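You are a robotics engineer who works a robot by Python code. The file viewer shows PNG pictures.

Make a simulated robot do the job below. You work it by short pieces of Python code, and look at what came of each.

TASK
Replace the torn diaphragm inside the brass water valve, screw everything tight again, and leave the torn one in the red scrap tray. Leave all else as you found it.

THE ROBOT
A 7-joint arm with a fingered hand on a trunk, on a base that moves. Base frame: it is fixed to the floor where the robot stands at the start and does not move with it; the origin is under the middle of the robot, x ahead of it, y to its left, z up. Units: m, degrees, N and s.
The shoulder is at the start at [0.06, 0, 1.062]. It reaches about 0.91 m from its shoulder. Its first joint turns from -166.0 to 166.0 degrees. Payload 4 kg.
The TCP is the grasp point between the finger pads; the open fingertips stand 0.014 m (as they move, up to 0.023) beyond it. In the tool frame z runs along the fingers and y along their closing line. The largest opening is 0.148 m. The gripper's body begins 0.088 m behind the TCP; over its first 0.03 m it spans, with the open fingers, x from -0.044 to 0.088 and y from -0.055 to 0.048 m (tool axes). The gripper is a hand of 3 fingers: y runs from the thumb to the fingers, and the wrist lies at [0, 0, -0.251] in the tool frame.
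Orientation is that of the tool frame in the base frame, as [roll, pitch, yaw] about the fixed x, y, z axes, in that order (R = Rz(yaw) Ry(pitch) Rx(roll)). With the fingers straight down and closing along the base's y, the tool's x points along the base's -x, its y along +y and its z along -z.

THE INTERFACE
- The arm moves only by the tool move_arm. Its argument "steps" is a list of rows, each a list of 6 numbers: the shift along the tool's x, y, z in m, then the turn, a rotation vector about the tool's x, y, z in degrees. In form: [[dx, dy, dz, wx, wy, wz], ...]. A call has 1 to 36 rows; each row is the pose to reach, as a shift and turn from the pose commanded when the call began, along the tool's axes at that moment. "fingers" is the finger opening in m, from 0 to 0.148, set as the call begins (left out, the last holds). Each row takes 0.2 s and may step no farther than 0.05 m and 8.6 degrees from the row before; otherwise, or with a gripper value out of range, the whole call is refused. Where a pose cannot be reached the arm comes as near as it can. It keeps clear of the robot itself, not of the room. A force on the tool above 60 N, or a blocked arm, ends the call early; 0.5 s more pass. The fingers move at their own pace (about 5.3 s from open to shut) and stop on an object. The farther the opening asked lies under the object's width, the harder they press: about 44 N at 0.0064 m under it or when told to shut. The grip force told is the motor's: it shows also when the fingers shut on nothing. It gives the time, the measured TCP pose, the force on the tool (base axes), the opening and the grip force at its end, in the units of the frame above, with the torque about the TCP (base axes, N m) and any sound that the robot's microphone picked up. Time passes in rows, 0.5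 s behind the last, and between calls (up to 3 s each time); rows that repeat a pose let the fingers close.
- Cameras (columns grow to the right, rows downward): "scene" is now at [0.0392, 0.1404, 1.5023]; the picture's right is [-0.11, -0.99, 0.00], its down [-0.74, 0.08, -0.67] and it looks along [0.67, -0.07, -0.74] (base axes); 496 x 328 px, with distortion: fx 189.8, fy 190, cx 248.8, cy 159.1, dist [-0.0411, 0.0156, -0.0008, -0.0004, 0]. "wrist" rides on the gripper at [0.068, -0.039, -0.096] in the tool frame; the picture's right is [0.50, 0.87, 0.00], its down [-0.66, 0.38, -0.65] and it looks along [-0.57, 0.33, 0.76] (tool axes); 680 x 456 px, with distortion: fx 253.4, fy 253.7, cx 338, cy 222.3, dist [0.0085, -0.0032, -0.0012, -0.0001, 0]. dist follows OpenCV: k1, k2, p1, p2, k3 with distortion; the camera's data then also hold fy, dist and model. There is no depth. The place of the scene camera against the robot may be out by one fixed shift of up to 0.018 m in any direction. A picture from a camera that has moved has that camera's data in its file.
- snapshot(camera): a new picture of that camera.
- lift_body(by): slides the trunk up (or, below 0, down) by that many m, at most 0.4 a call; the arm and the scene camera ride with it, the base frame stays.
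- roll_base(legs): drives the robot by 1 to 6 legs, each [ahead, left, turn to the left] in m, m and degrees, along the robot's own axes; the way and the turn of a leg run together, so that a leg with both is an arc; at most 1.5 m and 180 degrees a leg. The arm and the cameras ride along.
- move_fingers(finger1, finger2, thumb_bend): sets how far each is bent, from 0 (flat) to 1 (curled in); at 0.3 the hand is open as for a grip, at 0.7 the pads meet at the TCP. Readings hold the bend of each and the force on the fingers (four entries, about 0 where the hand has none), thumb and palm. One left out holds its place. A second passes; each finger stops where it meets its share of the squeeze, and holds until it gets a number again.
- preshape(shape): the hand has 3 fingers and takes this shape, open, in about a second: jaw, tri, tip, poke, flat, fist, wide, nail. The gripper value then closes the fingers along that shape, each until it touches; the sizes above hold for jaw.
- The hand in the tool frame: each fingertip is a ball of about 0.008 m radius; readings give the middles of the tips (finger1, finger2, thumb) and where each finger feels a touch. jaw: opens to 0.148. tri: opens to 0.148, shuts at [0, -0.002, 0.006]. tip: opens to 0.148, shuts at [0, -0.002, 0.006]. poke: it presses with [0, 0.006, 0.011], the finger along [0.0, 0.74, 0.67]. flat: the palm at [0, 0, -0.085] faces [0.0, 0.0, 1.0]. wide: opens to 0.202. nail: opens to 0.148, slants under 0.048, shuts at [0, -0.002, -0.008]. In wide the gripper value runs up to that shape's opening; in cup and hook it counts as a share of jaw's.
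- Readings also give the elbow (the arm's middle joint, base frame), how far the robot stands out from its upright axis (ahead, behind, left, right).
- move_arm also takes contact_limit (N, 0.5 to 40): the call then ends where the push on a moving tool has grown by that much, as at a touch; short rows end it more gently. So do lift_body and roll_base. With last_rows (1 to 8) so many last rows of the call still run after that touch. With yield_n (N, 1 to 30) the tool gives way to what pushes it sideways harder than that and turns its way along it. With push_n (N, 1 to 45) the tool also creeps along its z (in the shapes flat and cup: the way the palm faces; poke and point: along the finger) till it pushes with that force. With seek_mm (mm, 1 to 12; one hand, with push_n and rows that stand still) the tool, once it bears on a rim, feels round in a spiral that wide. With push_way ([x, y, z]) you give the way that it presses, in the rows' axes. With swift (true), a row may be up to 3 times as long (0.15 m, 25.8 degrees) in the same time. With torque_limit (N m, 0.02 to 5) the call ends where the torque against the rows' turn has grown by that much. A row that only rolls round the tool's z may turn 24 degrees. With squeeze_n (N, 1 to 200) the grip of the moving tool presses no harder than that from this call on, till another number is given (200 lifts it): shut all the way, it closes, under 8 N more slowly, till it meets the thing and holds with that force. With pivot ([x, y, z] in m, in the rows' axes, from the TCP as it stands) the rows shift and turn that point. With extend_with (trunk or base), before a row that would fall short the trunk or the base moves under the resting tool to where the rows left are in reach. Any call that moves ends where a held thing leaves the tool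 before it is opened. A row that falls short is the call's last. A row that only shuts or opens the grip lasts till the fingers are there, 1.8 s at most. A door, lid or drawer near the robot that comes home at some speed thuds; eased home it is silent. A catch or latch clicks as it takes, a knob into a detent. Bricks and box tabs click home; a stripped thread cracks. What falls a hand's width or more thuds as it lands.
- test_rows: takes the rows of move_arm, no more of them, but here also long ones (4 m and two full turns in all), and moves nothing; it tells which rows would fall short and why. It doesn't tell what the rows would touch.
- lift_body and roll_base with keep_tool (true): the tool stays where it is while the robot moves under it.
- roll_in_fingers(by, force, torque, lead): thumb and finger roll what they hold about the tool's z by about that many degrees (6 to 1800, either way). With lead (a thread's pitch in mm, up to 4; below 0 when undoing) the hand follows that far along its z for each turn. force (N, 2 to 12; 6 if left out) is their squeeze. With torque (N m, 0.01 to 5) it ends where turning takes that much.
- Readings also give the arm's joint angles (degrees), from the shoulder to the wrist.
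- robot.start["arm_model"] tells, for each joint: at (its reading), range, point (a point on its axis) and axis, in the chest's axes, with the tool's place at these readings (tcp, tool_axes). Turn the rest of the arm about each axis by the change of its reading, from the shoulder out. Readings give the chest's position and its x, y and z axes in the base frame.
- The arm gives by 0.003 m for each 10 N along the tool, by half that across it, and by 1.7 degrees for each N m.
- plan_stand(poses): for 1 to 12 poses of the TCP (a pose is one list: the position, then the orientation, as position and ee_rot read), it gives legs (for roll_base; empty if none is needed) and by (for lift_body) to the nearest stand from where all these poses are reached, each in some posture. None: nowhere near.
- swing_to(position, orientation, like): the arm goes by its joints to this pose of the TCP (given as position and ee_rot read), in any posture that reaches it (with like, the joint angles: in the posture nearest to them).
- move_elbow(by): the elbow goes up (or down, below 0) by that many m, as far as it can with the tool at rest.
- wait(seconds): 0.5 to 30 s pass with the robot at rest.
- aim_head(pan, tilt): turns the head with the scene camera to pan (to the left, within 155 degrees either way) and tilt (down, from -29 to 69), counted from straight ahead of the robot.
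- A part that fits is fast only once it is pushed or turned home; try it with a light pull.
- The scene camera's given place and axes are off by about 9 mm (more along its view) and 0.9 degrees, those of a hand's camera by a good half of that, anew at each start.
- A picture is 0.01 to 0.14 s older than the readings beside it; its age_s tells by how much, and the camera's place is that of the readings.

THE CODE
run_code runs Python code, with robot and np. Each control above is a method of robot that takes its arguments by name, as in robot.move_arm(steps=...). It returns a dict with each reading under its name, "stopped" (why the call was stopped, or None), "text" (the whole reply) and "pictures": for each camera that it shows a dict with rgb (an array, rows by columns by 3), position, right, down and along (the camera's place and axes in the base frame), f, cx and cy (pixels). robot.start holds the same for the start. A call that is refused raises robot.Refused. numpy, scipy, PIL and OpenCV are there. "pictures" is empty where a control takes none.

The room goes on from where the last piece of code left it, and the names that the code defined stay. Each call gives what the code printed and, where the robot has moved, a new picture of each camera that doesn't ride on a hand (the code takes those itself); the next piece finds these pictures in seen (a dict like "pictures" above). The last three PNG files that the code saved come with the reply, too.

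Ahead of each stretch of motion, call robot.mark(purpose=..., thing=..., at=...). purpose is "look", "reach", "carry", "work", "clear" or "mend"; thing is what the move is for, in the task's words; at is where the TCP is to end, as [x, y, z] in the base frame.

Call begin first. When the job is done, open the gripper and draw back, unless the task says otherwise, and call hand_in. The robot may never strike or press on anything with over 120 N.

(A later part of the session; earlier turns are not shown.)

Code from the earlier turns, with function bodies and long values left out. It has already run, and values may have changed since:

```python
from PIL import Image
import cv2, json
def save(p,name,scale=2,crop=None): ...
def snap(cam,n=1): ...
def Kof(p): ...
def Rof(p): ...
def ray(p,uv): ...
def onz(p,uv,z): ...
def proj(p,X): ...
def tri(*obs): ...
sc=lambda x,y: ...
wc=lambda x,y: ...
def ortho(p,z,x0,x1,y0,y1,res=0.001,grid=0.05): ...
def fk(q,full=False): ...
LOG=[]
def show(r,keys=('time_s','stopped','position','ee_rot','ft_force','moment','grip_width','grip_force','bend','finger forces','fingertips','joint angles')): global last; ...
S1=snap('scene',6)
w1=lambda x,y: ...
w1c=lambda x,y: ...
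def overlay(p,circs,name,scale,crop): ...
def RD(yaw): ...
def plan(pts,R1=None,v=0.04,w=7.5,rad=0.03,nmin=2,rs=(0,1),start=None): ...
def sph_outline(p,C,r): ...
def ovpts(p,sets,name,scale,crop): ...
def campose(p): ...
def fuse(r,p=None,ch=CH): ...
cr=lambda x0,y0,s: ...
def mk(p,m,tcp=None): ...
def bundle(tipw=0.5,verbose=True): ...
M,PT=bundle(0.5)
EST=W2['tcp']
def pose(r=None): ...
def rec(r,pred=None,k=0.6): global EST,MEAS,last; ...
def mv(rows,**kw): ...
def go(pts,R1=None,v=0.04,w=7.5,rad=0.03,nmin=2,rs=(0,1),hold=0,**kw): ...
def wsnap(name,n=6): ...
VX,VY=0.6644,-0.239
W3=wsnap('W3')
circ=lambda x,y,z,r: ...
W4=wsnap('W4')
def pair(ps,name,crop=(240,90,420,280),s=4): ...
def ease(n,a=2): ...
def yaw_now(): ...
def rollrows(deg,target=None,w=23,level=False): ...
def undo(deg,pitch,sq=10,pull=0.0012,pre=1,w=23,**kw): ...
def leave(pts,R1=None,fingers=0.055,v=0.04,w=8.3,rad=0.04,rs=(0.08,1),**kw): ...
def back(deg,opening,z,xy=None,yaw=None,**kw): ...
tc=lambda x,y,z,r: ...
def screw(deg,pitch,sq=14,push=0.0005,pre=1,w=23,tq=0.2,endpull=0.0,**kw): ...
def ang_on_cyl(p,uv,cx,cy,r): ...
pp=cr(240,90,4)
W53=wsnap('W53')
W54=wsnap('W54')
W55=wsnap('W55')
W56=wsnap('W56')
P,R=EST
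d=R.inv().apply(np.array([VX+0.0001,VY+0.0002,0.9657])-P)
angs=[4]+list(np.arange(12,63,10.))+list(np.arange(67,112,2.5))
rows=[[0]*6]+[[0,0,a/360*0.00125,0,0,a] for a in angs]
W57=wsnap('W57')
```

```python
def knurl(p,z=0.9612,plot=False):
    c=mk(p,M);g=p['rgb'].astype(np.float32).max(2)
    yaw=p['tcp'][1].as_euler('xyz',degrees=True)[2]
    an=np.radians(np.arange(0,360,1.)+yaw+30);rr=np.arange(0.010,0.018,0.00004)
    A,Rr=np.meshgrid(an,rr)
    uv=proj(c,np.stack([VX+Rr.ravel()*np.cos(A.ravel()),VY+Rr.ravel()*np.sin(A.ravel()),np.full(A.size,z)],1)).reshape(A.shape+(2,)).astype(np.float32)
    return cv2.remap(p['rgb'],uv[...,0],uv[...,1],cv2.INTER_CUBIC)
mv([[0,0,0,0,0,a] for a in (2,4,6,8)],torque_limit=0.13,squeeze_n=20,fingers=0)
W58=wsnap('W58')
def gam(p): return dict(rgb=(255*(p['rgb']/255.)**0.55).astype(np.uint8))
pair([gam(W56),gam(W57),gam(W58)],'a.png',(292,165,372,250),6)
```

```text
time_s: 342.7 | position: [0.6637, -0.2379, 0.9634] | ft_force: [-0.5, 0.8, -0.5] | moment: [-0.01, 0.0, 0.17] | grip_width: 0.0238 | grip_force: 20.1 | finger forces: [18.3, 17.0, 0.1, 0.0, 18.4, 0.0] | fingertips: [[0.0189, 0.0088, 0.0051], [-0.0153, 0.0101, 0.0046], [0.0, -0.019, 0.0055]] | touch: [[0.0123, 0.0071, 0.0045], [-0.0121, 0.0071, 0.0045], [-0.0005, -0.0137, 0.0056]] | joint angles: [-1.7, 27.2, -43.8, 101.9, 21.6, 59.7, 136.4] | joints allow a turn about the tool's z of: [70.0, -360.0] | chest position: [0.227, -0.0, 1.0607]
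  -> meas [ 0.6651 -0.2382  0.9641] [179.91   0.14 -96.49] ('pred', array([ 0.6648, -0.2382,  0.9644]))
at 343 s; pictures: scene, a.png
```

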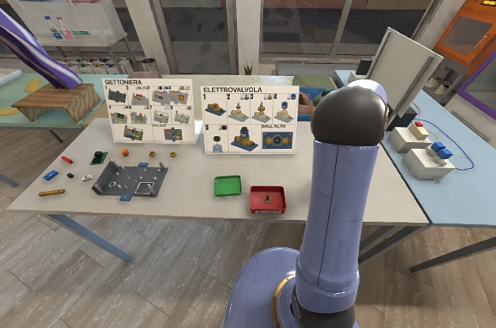

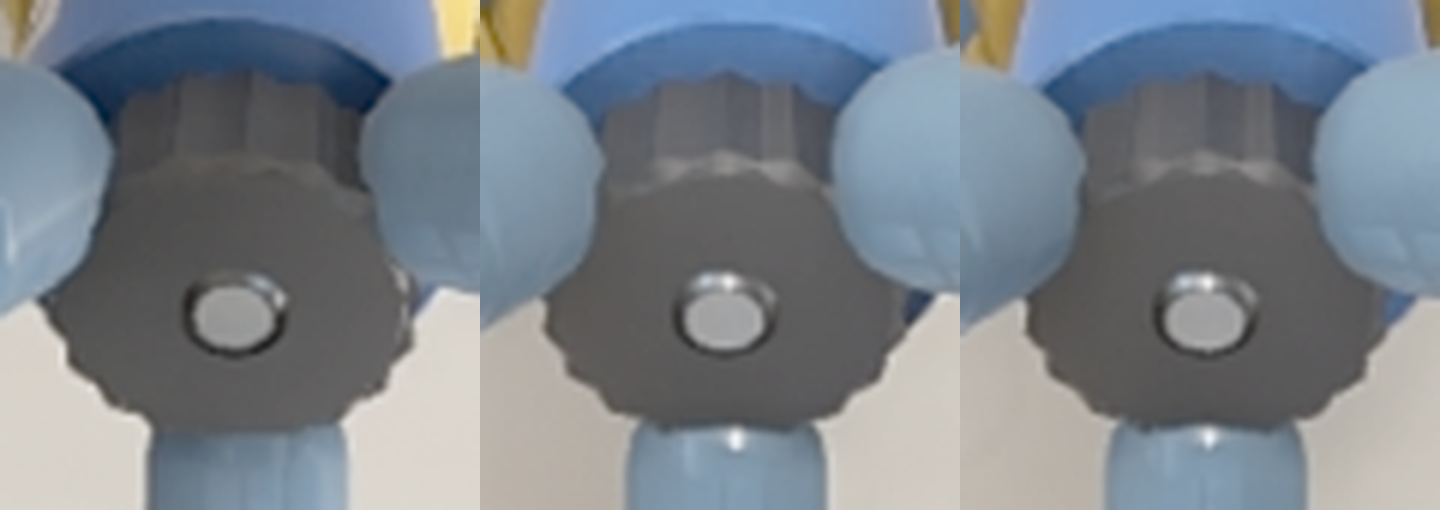

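```python
mv([[0,0,0,0,0,a] for a in np.arange(2.5,56,2.5)],torque_limit=0.13)
W59=wsnap('W59')
pair([gam(W57),gam(W58),gam(W59)],'a.png',(292,165,372,250),6);pair([W58,W59],'b.png')
```

```text
time_s: 344.8 | position: [0.6637, -0.238, 0.9631] | ft_force: [0.3, 0.3, 0.3] | moment: [-0.02, -0.03, 0.29] | grip_width: 0.0241 | grip_force: 19.7 | finger forces: [20.0, 18.5, 0.1, 0.1, 20.6, 0.0] | fingertips: [[0.0189, 0.0088, 0.0051], [-0.0153, 0.0101, 0.0046], [0.0, -0.019, 0.0055]] | touch: [[0.0145, 0.0067, 0.0044], [-0.0119, 0.0067, 0.0055], [0.0015, -0.014, 0.0068]] | joint angles: [-4.4, 28.4, -47.5, 102.1, 23.7, 60.1, 150.4] | joints allow a turn about the tool's z of: [50.0, -360.0] | chest position: [0.2269, 0.0001, 1.0607] | stopped in row 7: the torque grew by the amount asked; the commanded pose is now the measured one
  -> meas [ 0.6648 -0.2379  0.9641] [ 179.98   -0.12 -112.15] ('pred', array([ 0.665 , -0.2382,  0.9643]))
at 345 s; pictures: scene, a.png, b.png
```

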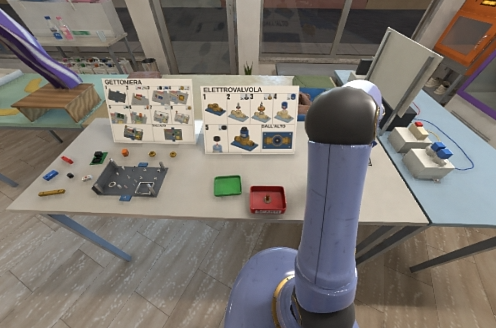

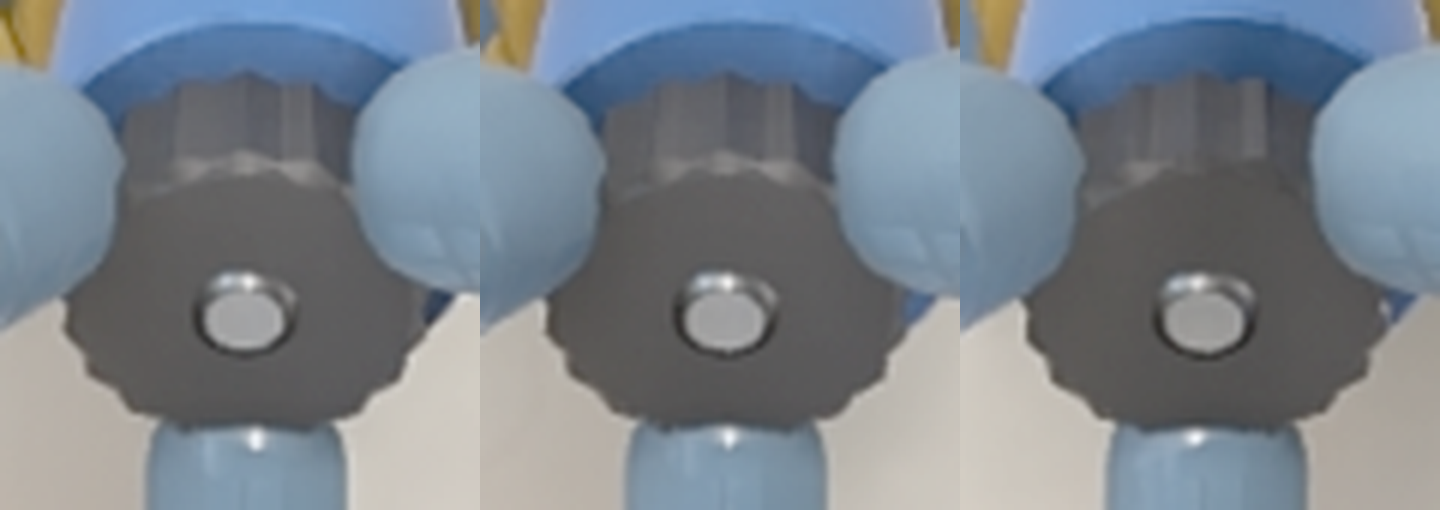

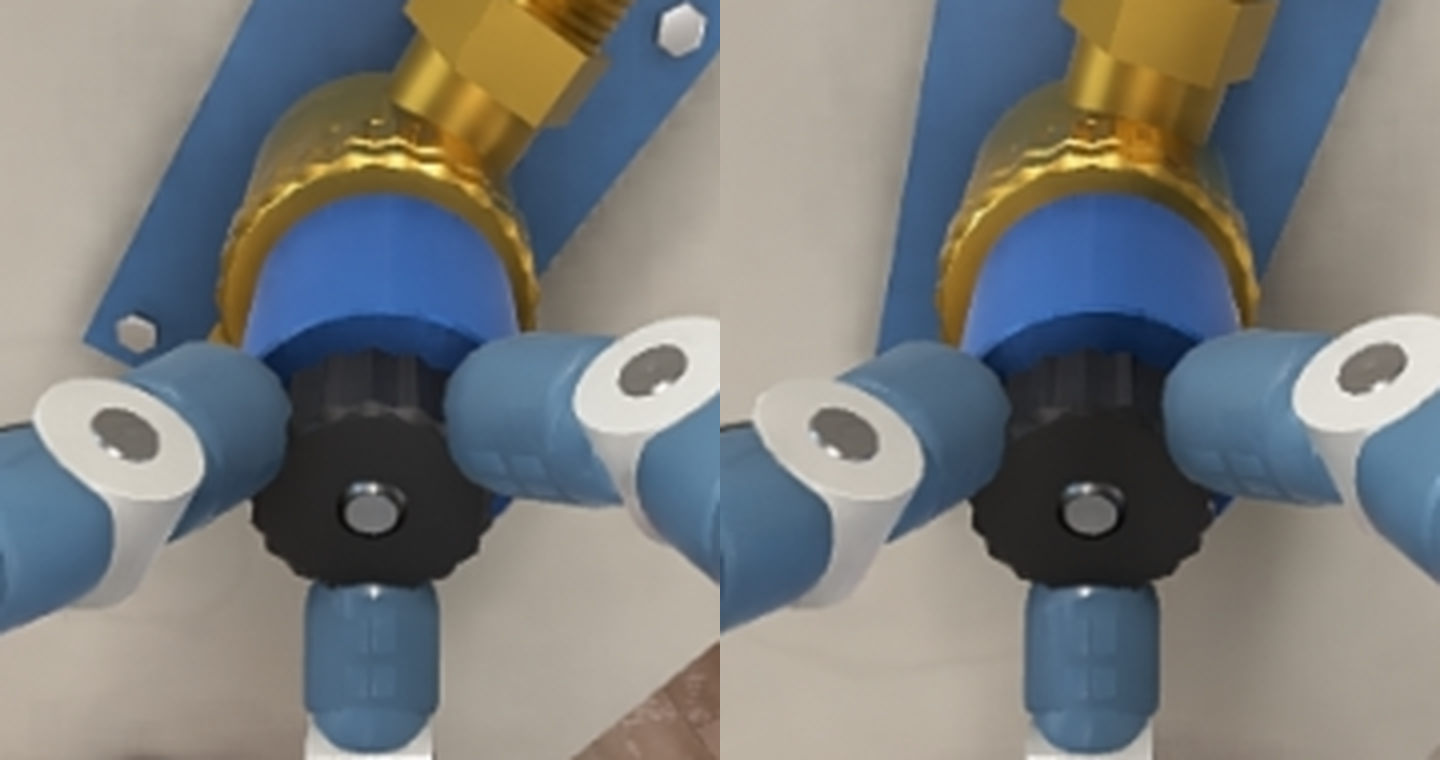

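```python
robot.mark(purpose='clear',thing='black nut',at=[VX,VY,0.995])
rr=rollrows(-150,target=[VX,VY,0.995])
for r in rr: r[0]=r[1]=0
mv([[0,0,-0.0001,0,0,0],[0,0,-0.0003,0,0,0]]+rr,fingers=0.056) if False else None
try:
    mv([[0,0,-0.0001,0,0,0],[0,0,-0.0003,0,0,0]]+rr,fingers=0.056)
except robot.Refused as ex:
    print('refused',ex)
W60=wsnap('W60');pair([W3,W60],'a.png',(240,70,420,260))
S6=snap('scene',6);save(S6,'c.png',12,(280,140,380,210))
```

```text
refused row 4 steps farther than a row can; nothing moved
at 345 s; pictures: scene, a.png, c.png
```

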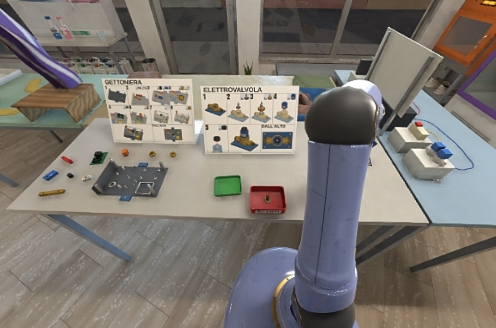

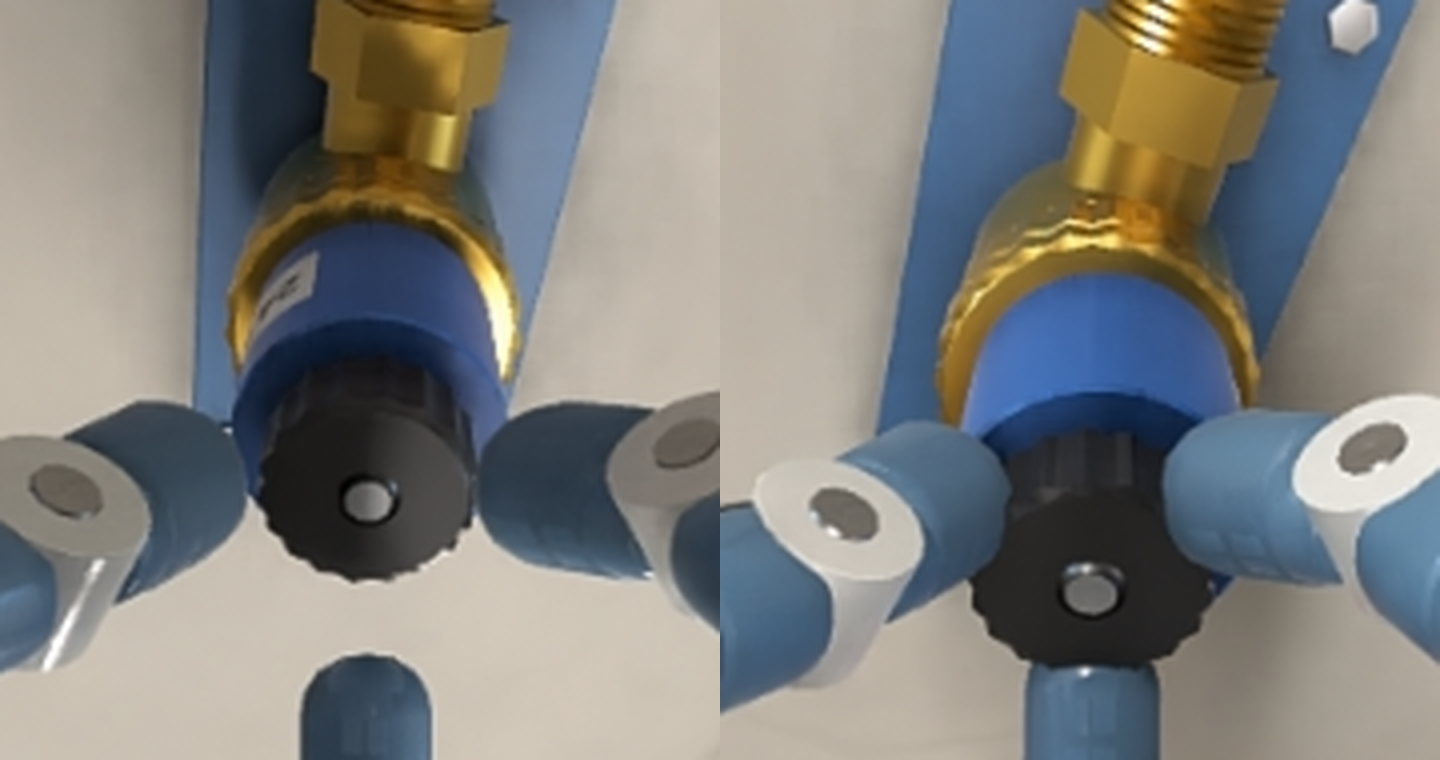

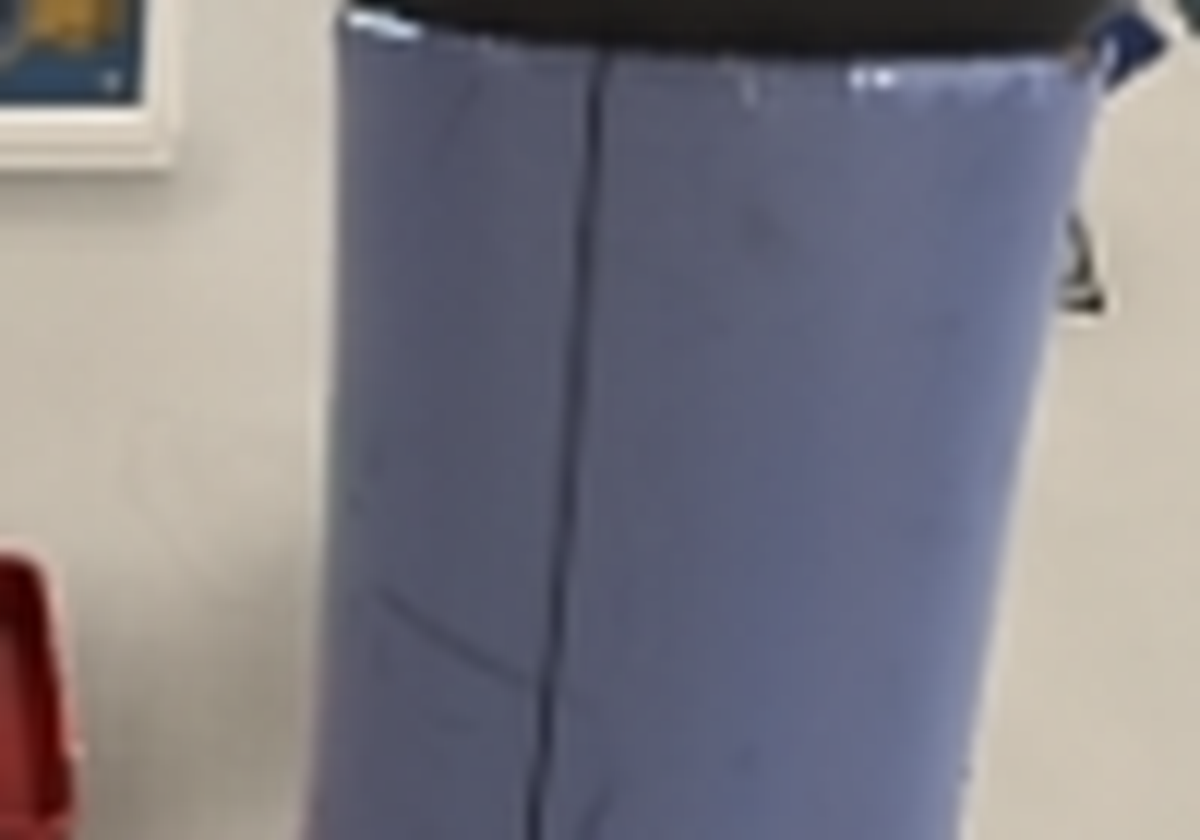

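```python
robot.mark(purpose='clear',thing='black nut',at=[VX,VY,0.9655])
back(-172,0.054,0.9655)
W60=wsnap('W60');pair([W4,W60],'a.png')
```

```text
time_s: 348.6 | position: [0.6639, -0.2395, 0.9643] | ft_force: [0.2, -0.7, 1.0] | moment: [0.01, -0.03, -0.01] | grip_width: 0.0542 | grip_force: 0.2 | finger forces: [0.0, 0.0, 0.0, 0.0, 0.1, 0.1] | fingertips: [[0.0299, 0.0166, 0.0053], [-0.0298, 0.0183, 0.0054], [0.0005, -0.0358, 0.006]] | joint angles: [22.5, 21.8, -12.2, 101.8, 5.3, 57.2, -6.2] | joints allow a turn about the tool's z of: [220.0, -180.0] | chest position: [0.227, -0.0001, 1.0607]
  -> meas [ 0.6647 -0.2392  0.965 ] [-179.8     0.09   59.52] ('pred', array([ 0.6644, -0.239 ,  0.9655]))
at 349 s; pictures: scene, a.png
```

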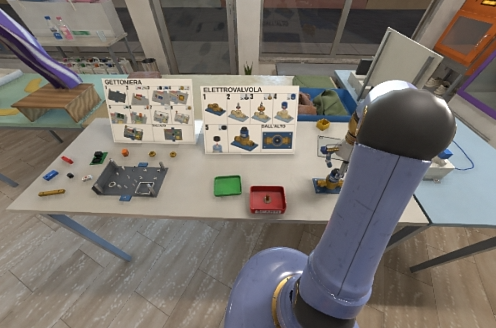

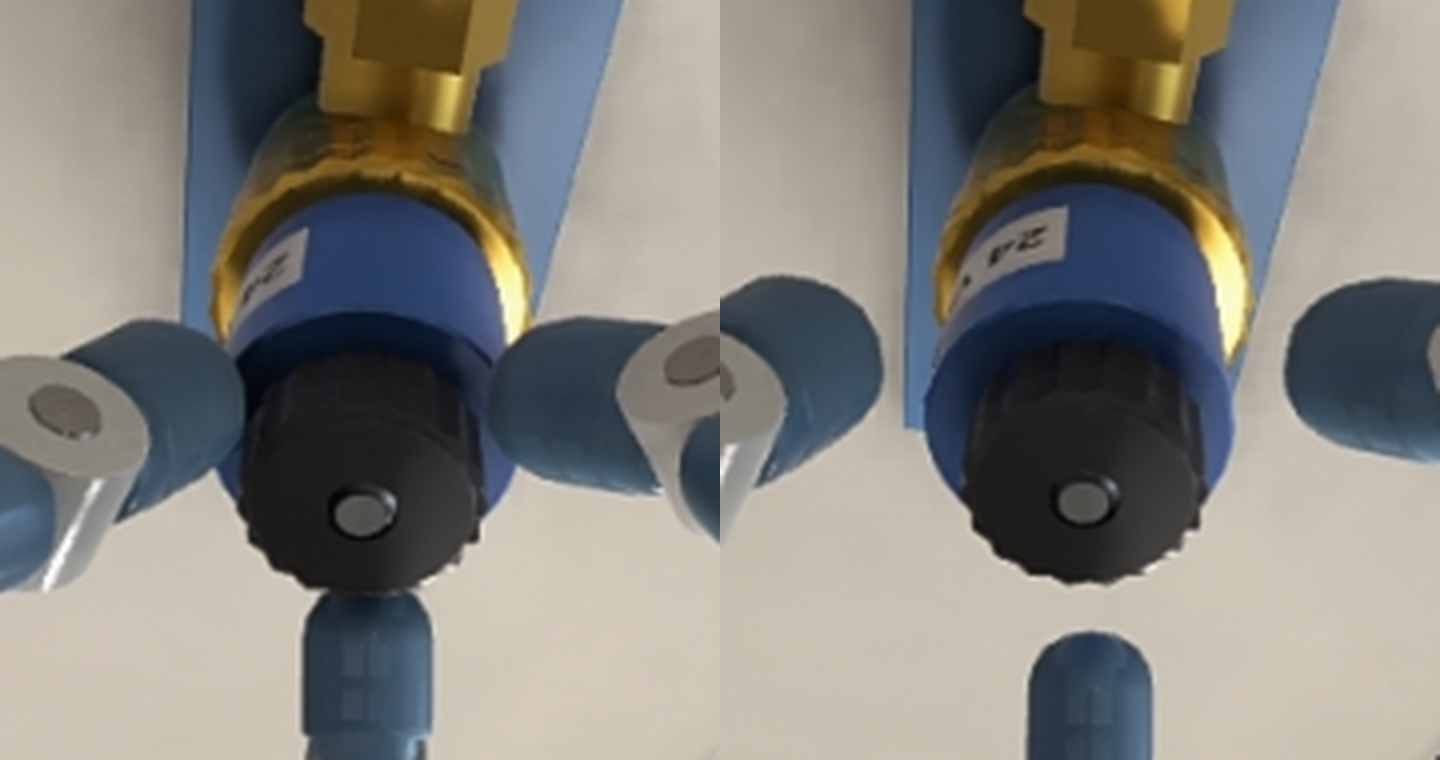

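```python
print(ang_on_cyl(W60,pp(1066-720,232),VX,VY,.0197))
robot.mark(purpose='clear',thing='brass water valve',at=[0.54,-0.30,1.06])
go([[VX,VY,1.05],[0.54,-0.30,1.06]],130,rad=0.045,w=8.3,fingers=0.11)
S7=snap('scene',6);W61=wsnap('W61')
Image.fromarray(np.vstack([np.array(Image.fromarray(p['rgb'][110:230,20:400]).resize((1520,480),Image.LANCZOS)) for p in (S1,S7)])).save('a.png')
save(S7,'b.png',9,(205,150,365,225))
print([ (L['time_s'],k,L[k]) for L in LOG for k in L if 'sound' in k or 'hear' in k])
```

```text
(np.float64(98.6), np.float64(0.9304))
time_s: 351.4 | position: [0.5389, -0.2994, 1.0609] | ft_force: [-0.7, 1.0, -0.2] | moment: [0.01, 0.02, 0.02] | grip_width: 0.1078 | grip_force: 0.1 | finger forces: [0.1, 0.0, 0.0, 0.0, 0.0, 0.1] | fingertips: [[0.0542, 0.0323, 0.0061], [-0.0552, 0.031, 0.0062], [0.0003, -0.0626, 0.006]] | joint angles: [40.3, 7.2, -10.5, 103.7, 1.5, 69.5, -90.8] | joints allow a turn about the tool's z of: [270.0, -80.0] | chest position: [0.2269, -0.0, 1.0607]
  -> meas [ 0.5398 -0.299   1.0608] [179.89  -0.26 129.46] ('pred', array([ 0.54, -0.3 ,  1.06]))
[]
at 351 s; pictures: scene, a.png, b.png
```

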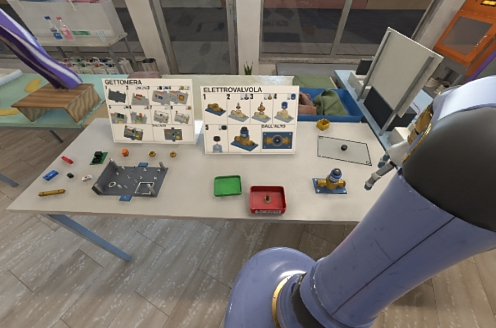

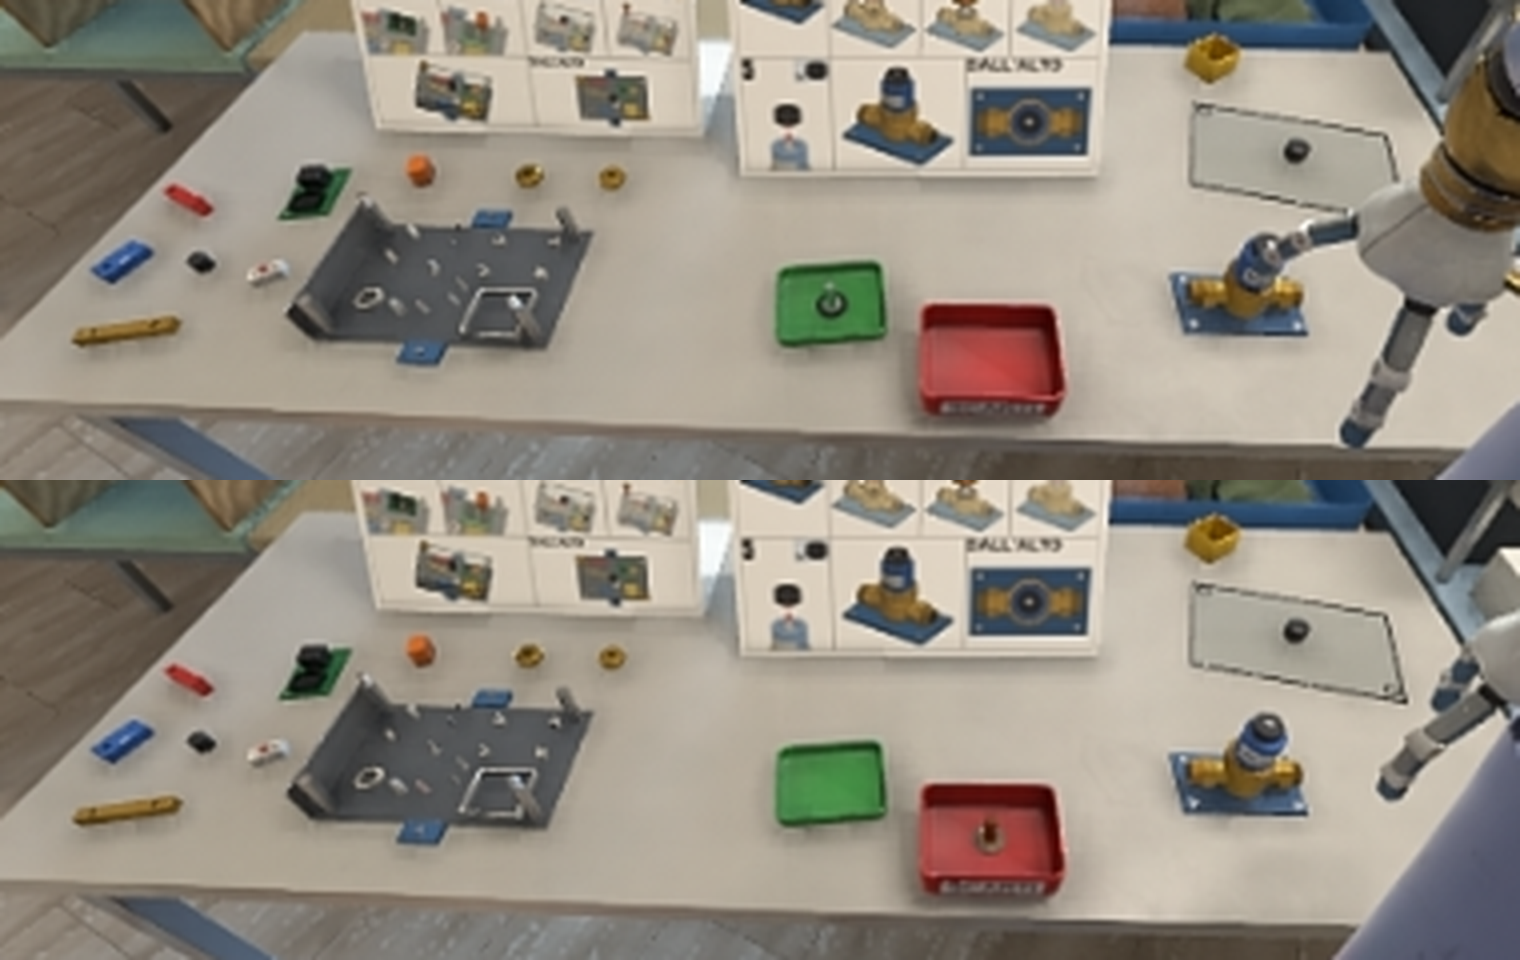

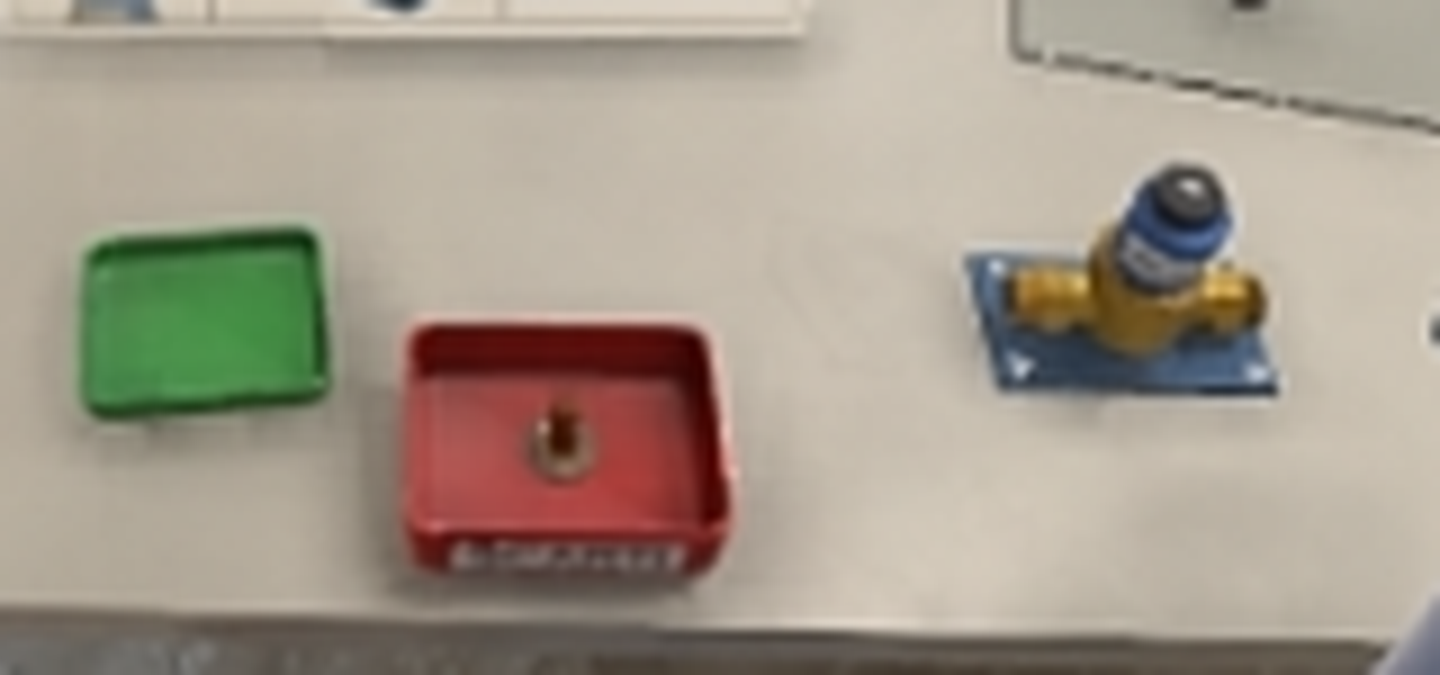

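Request:
hand_in()

```text
Handed in.
```

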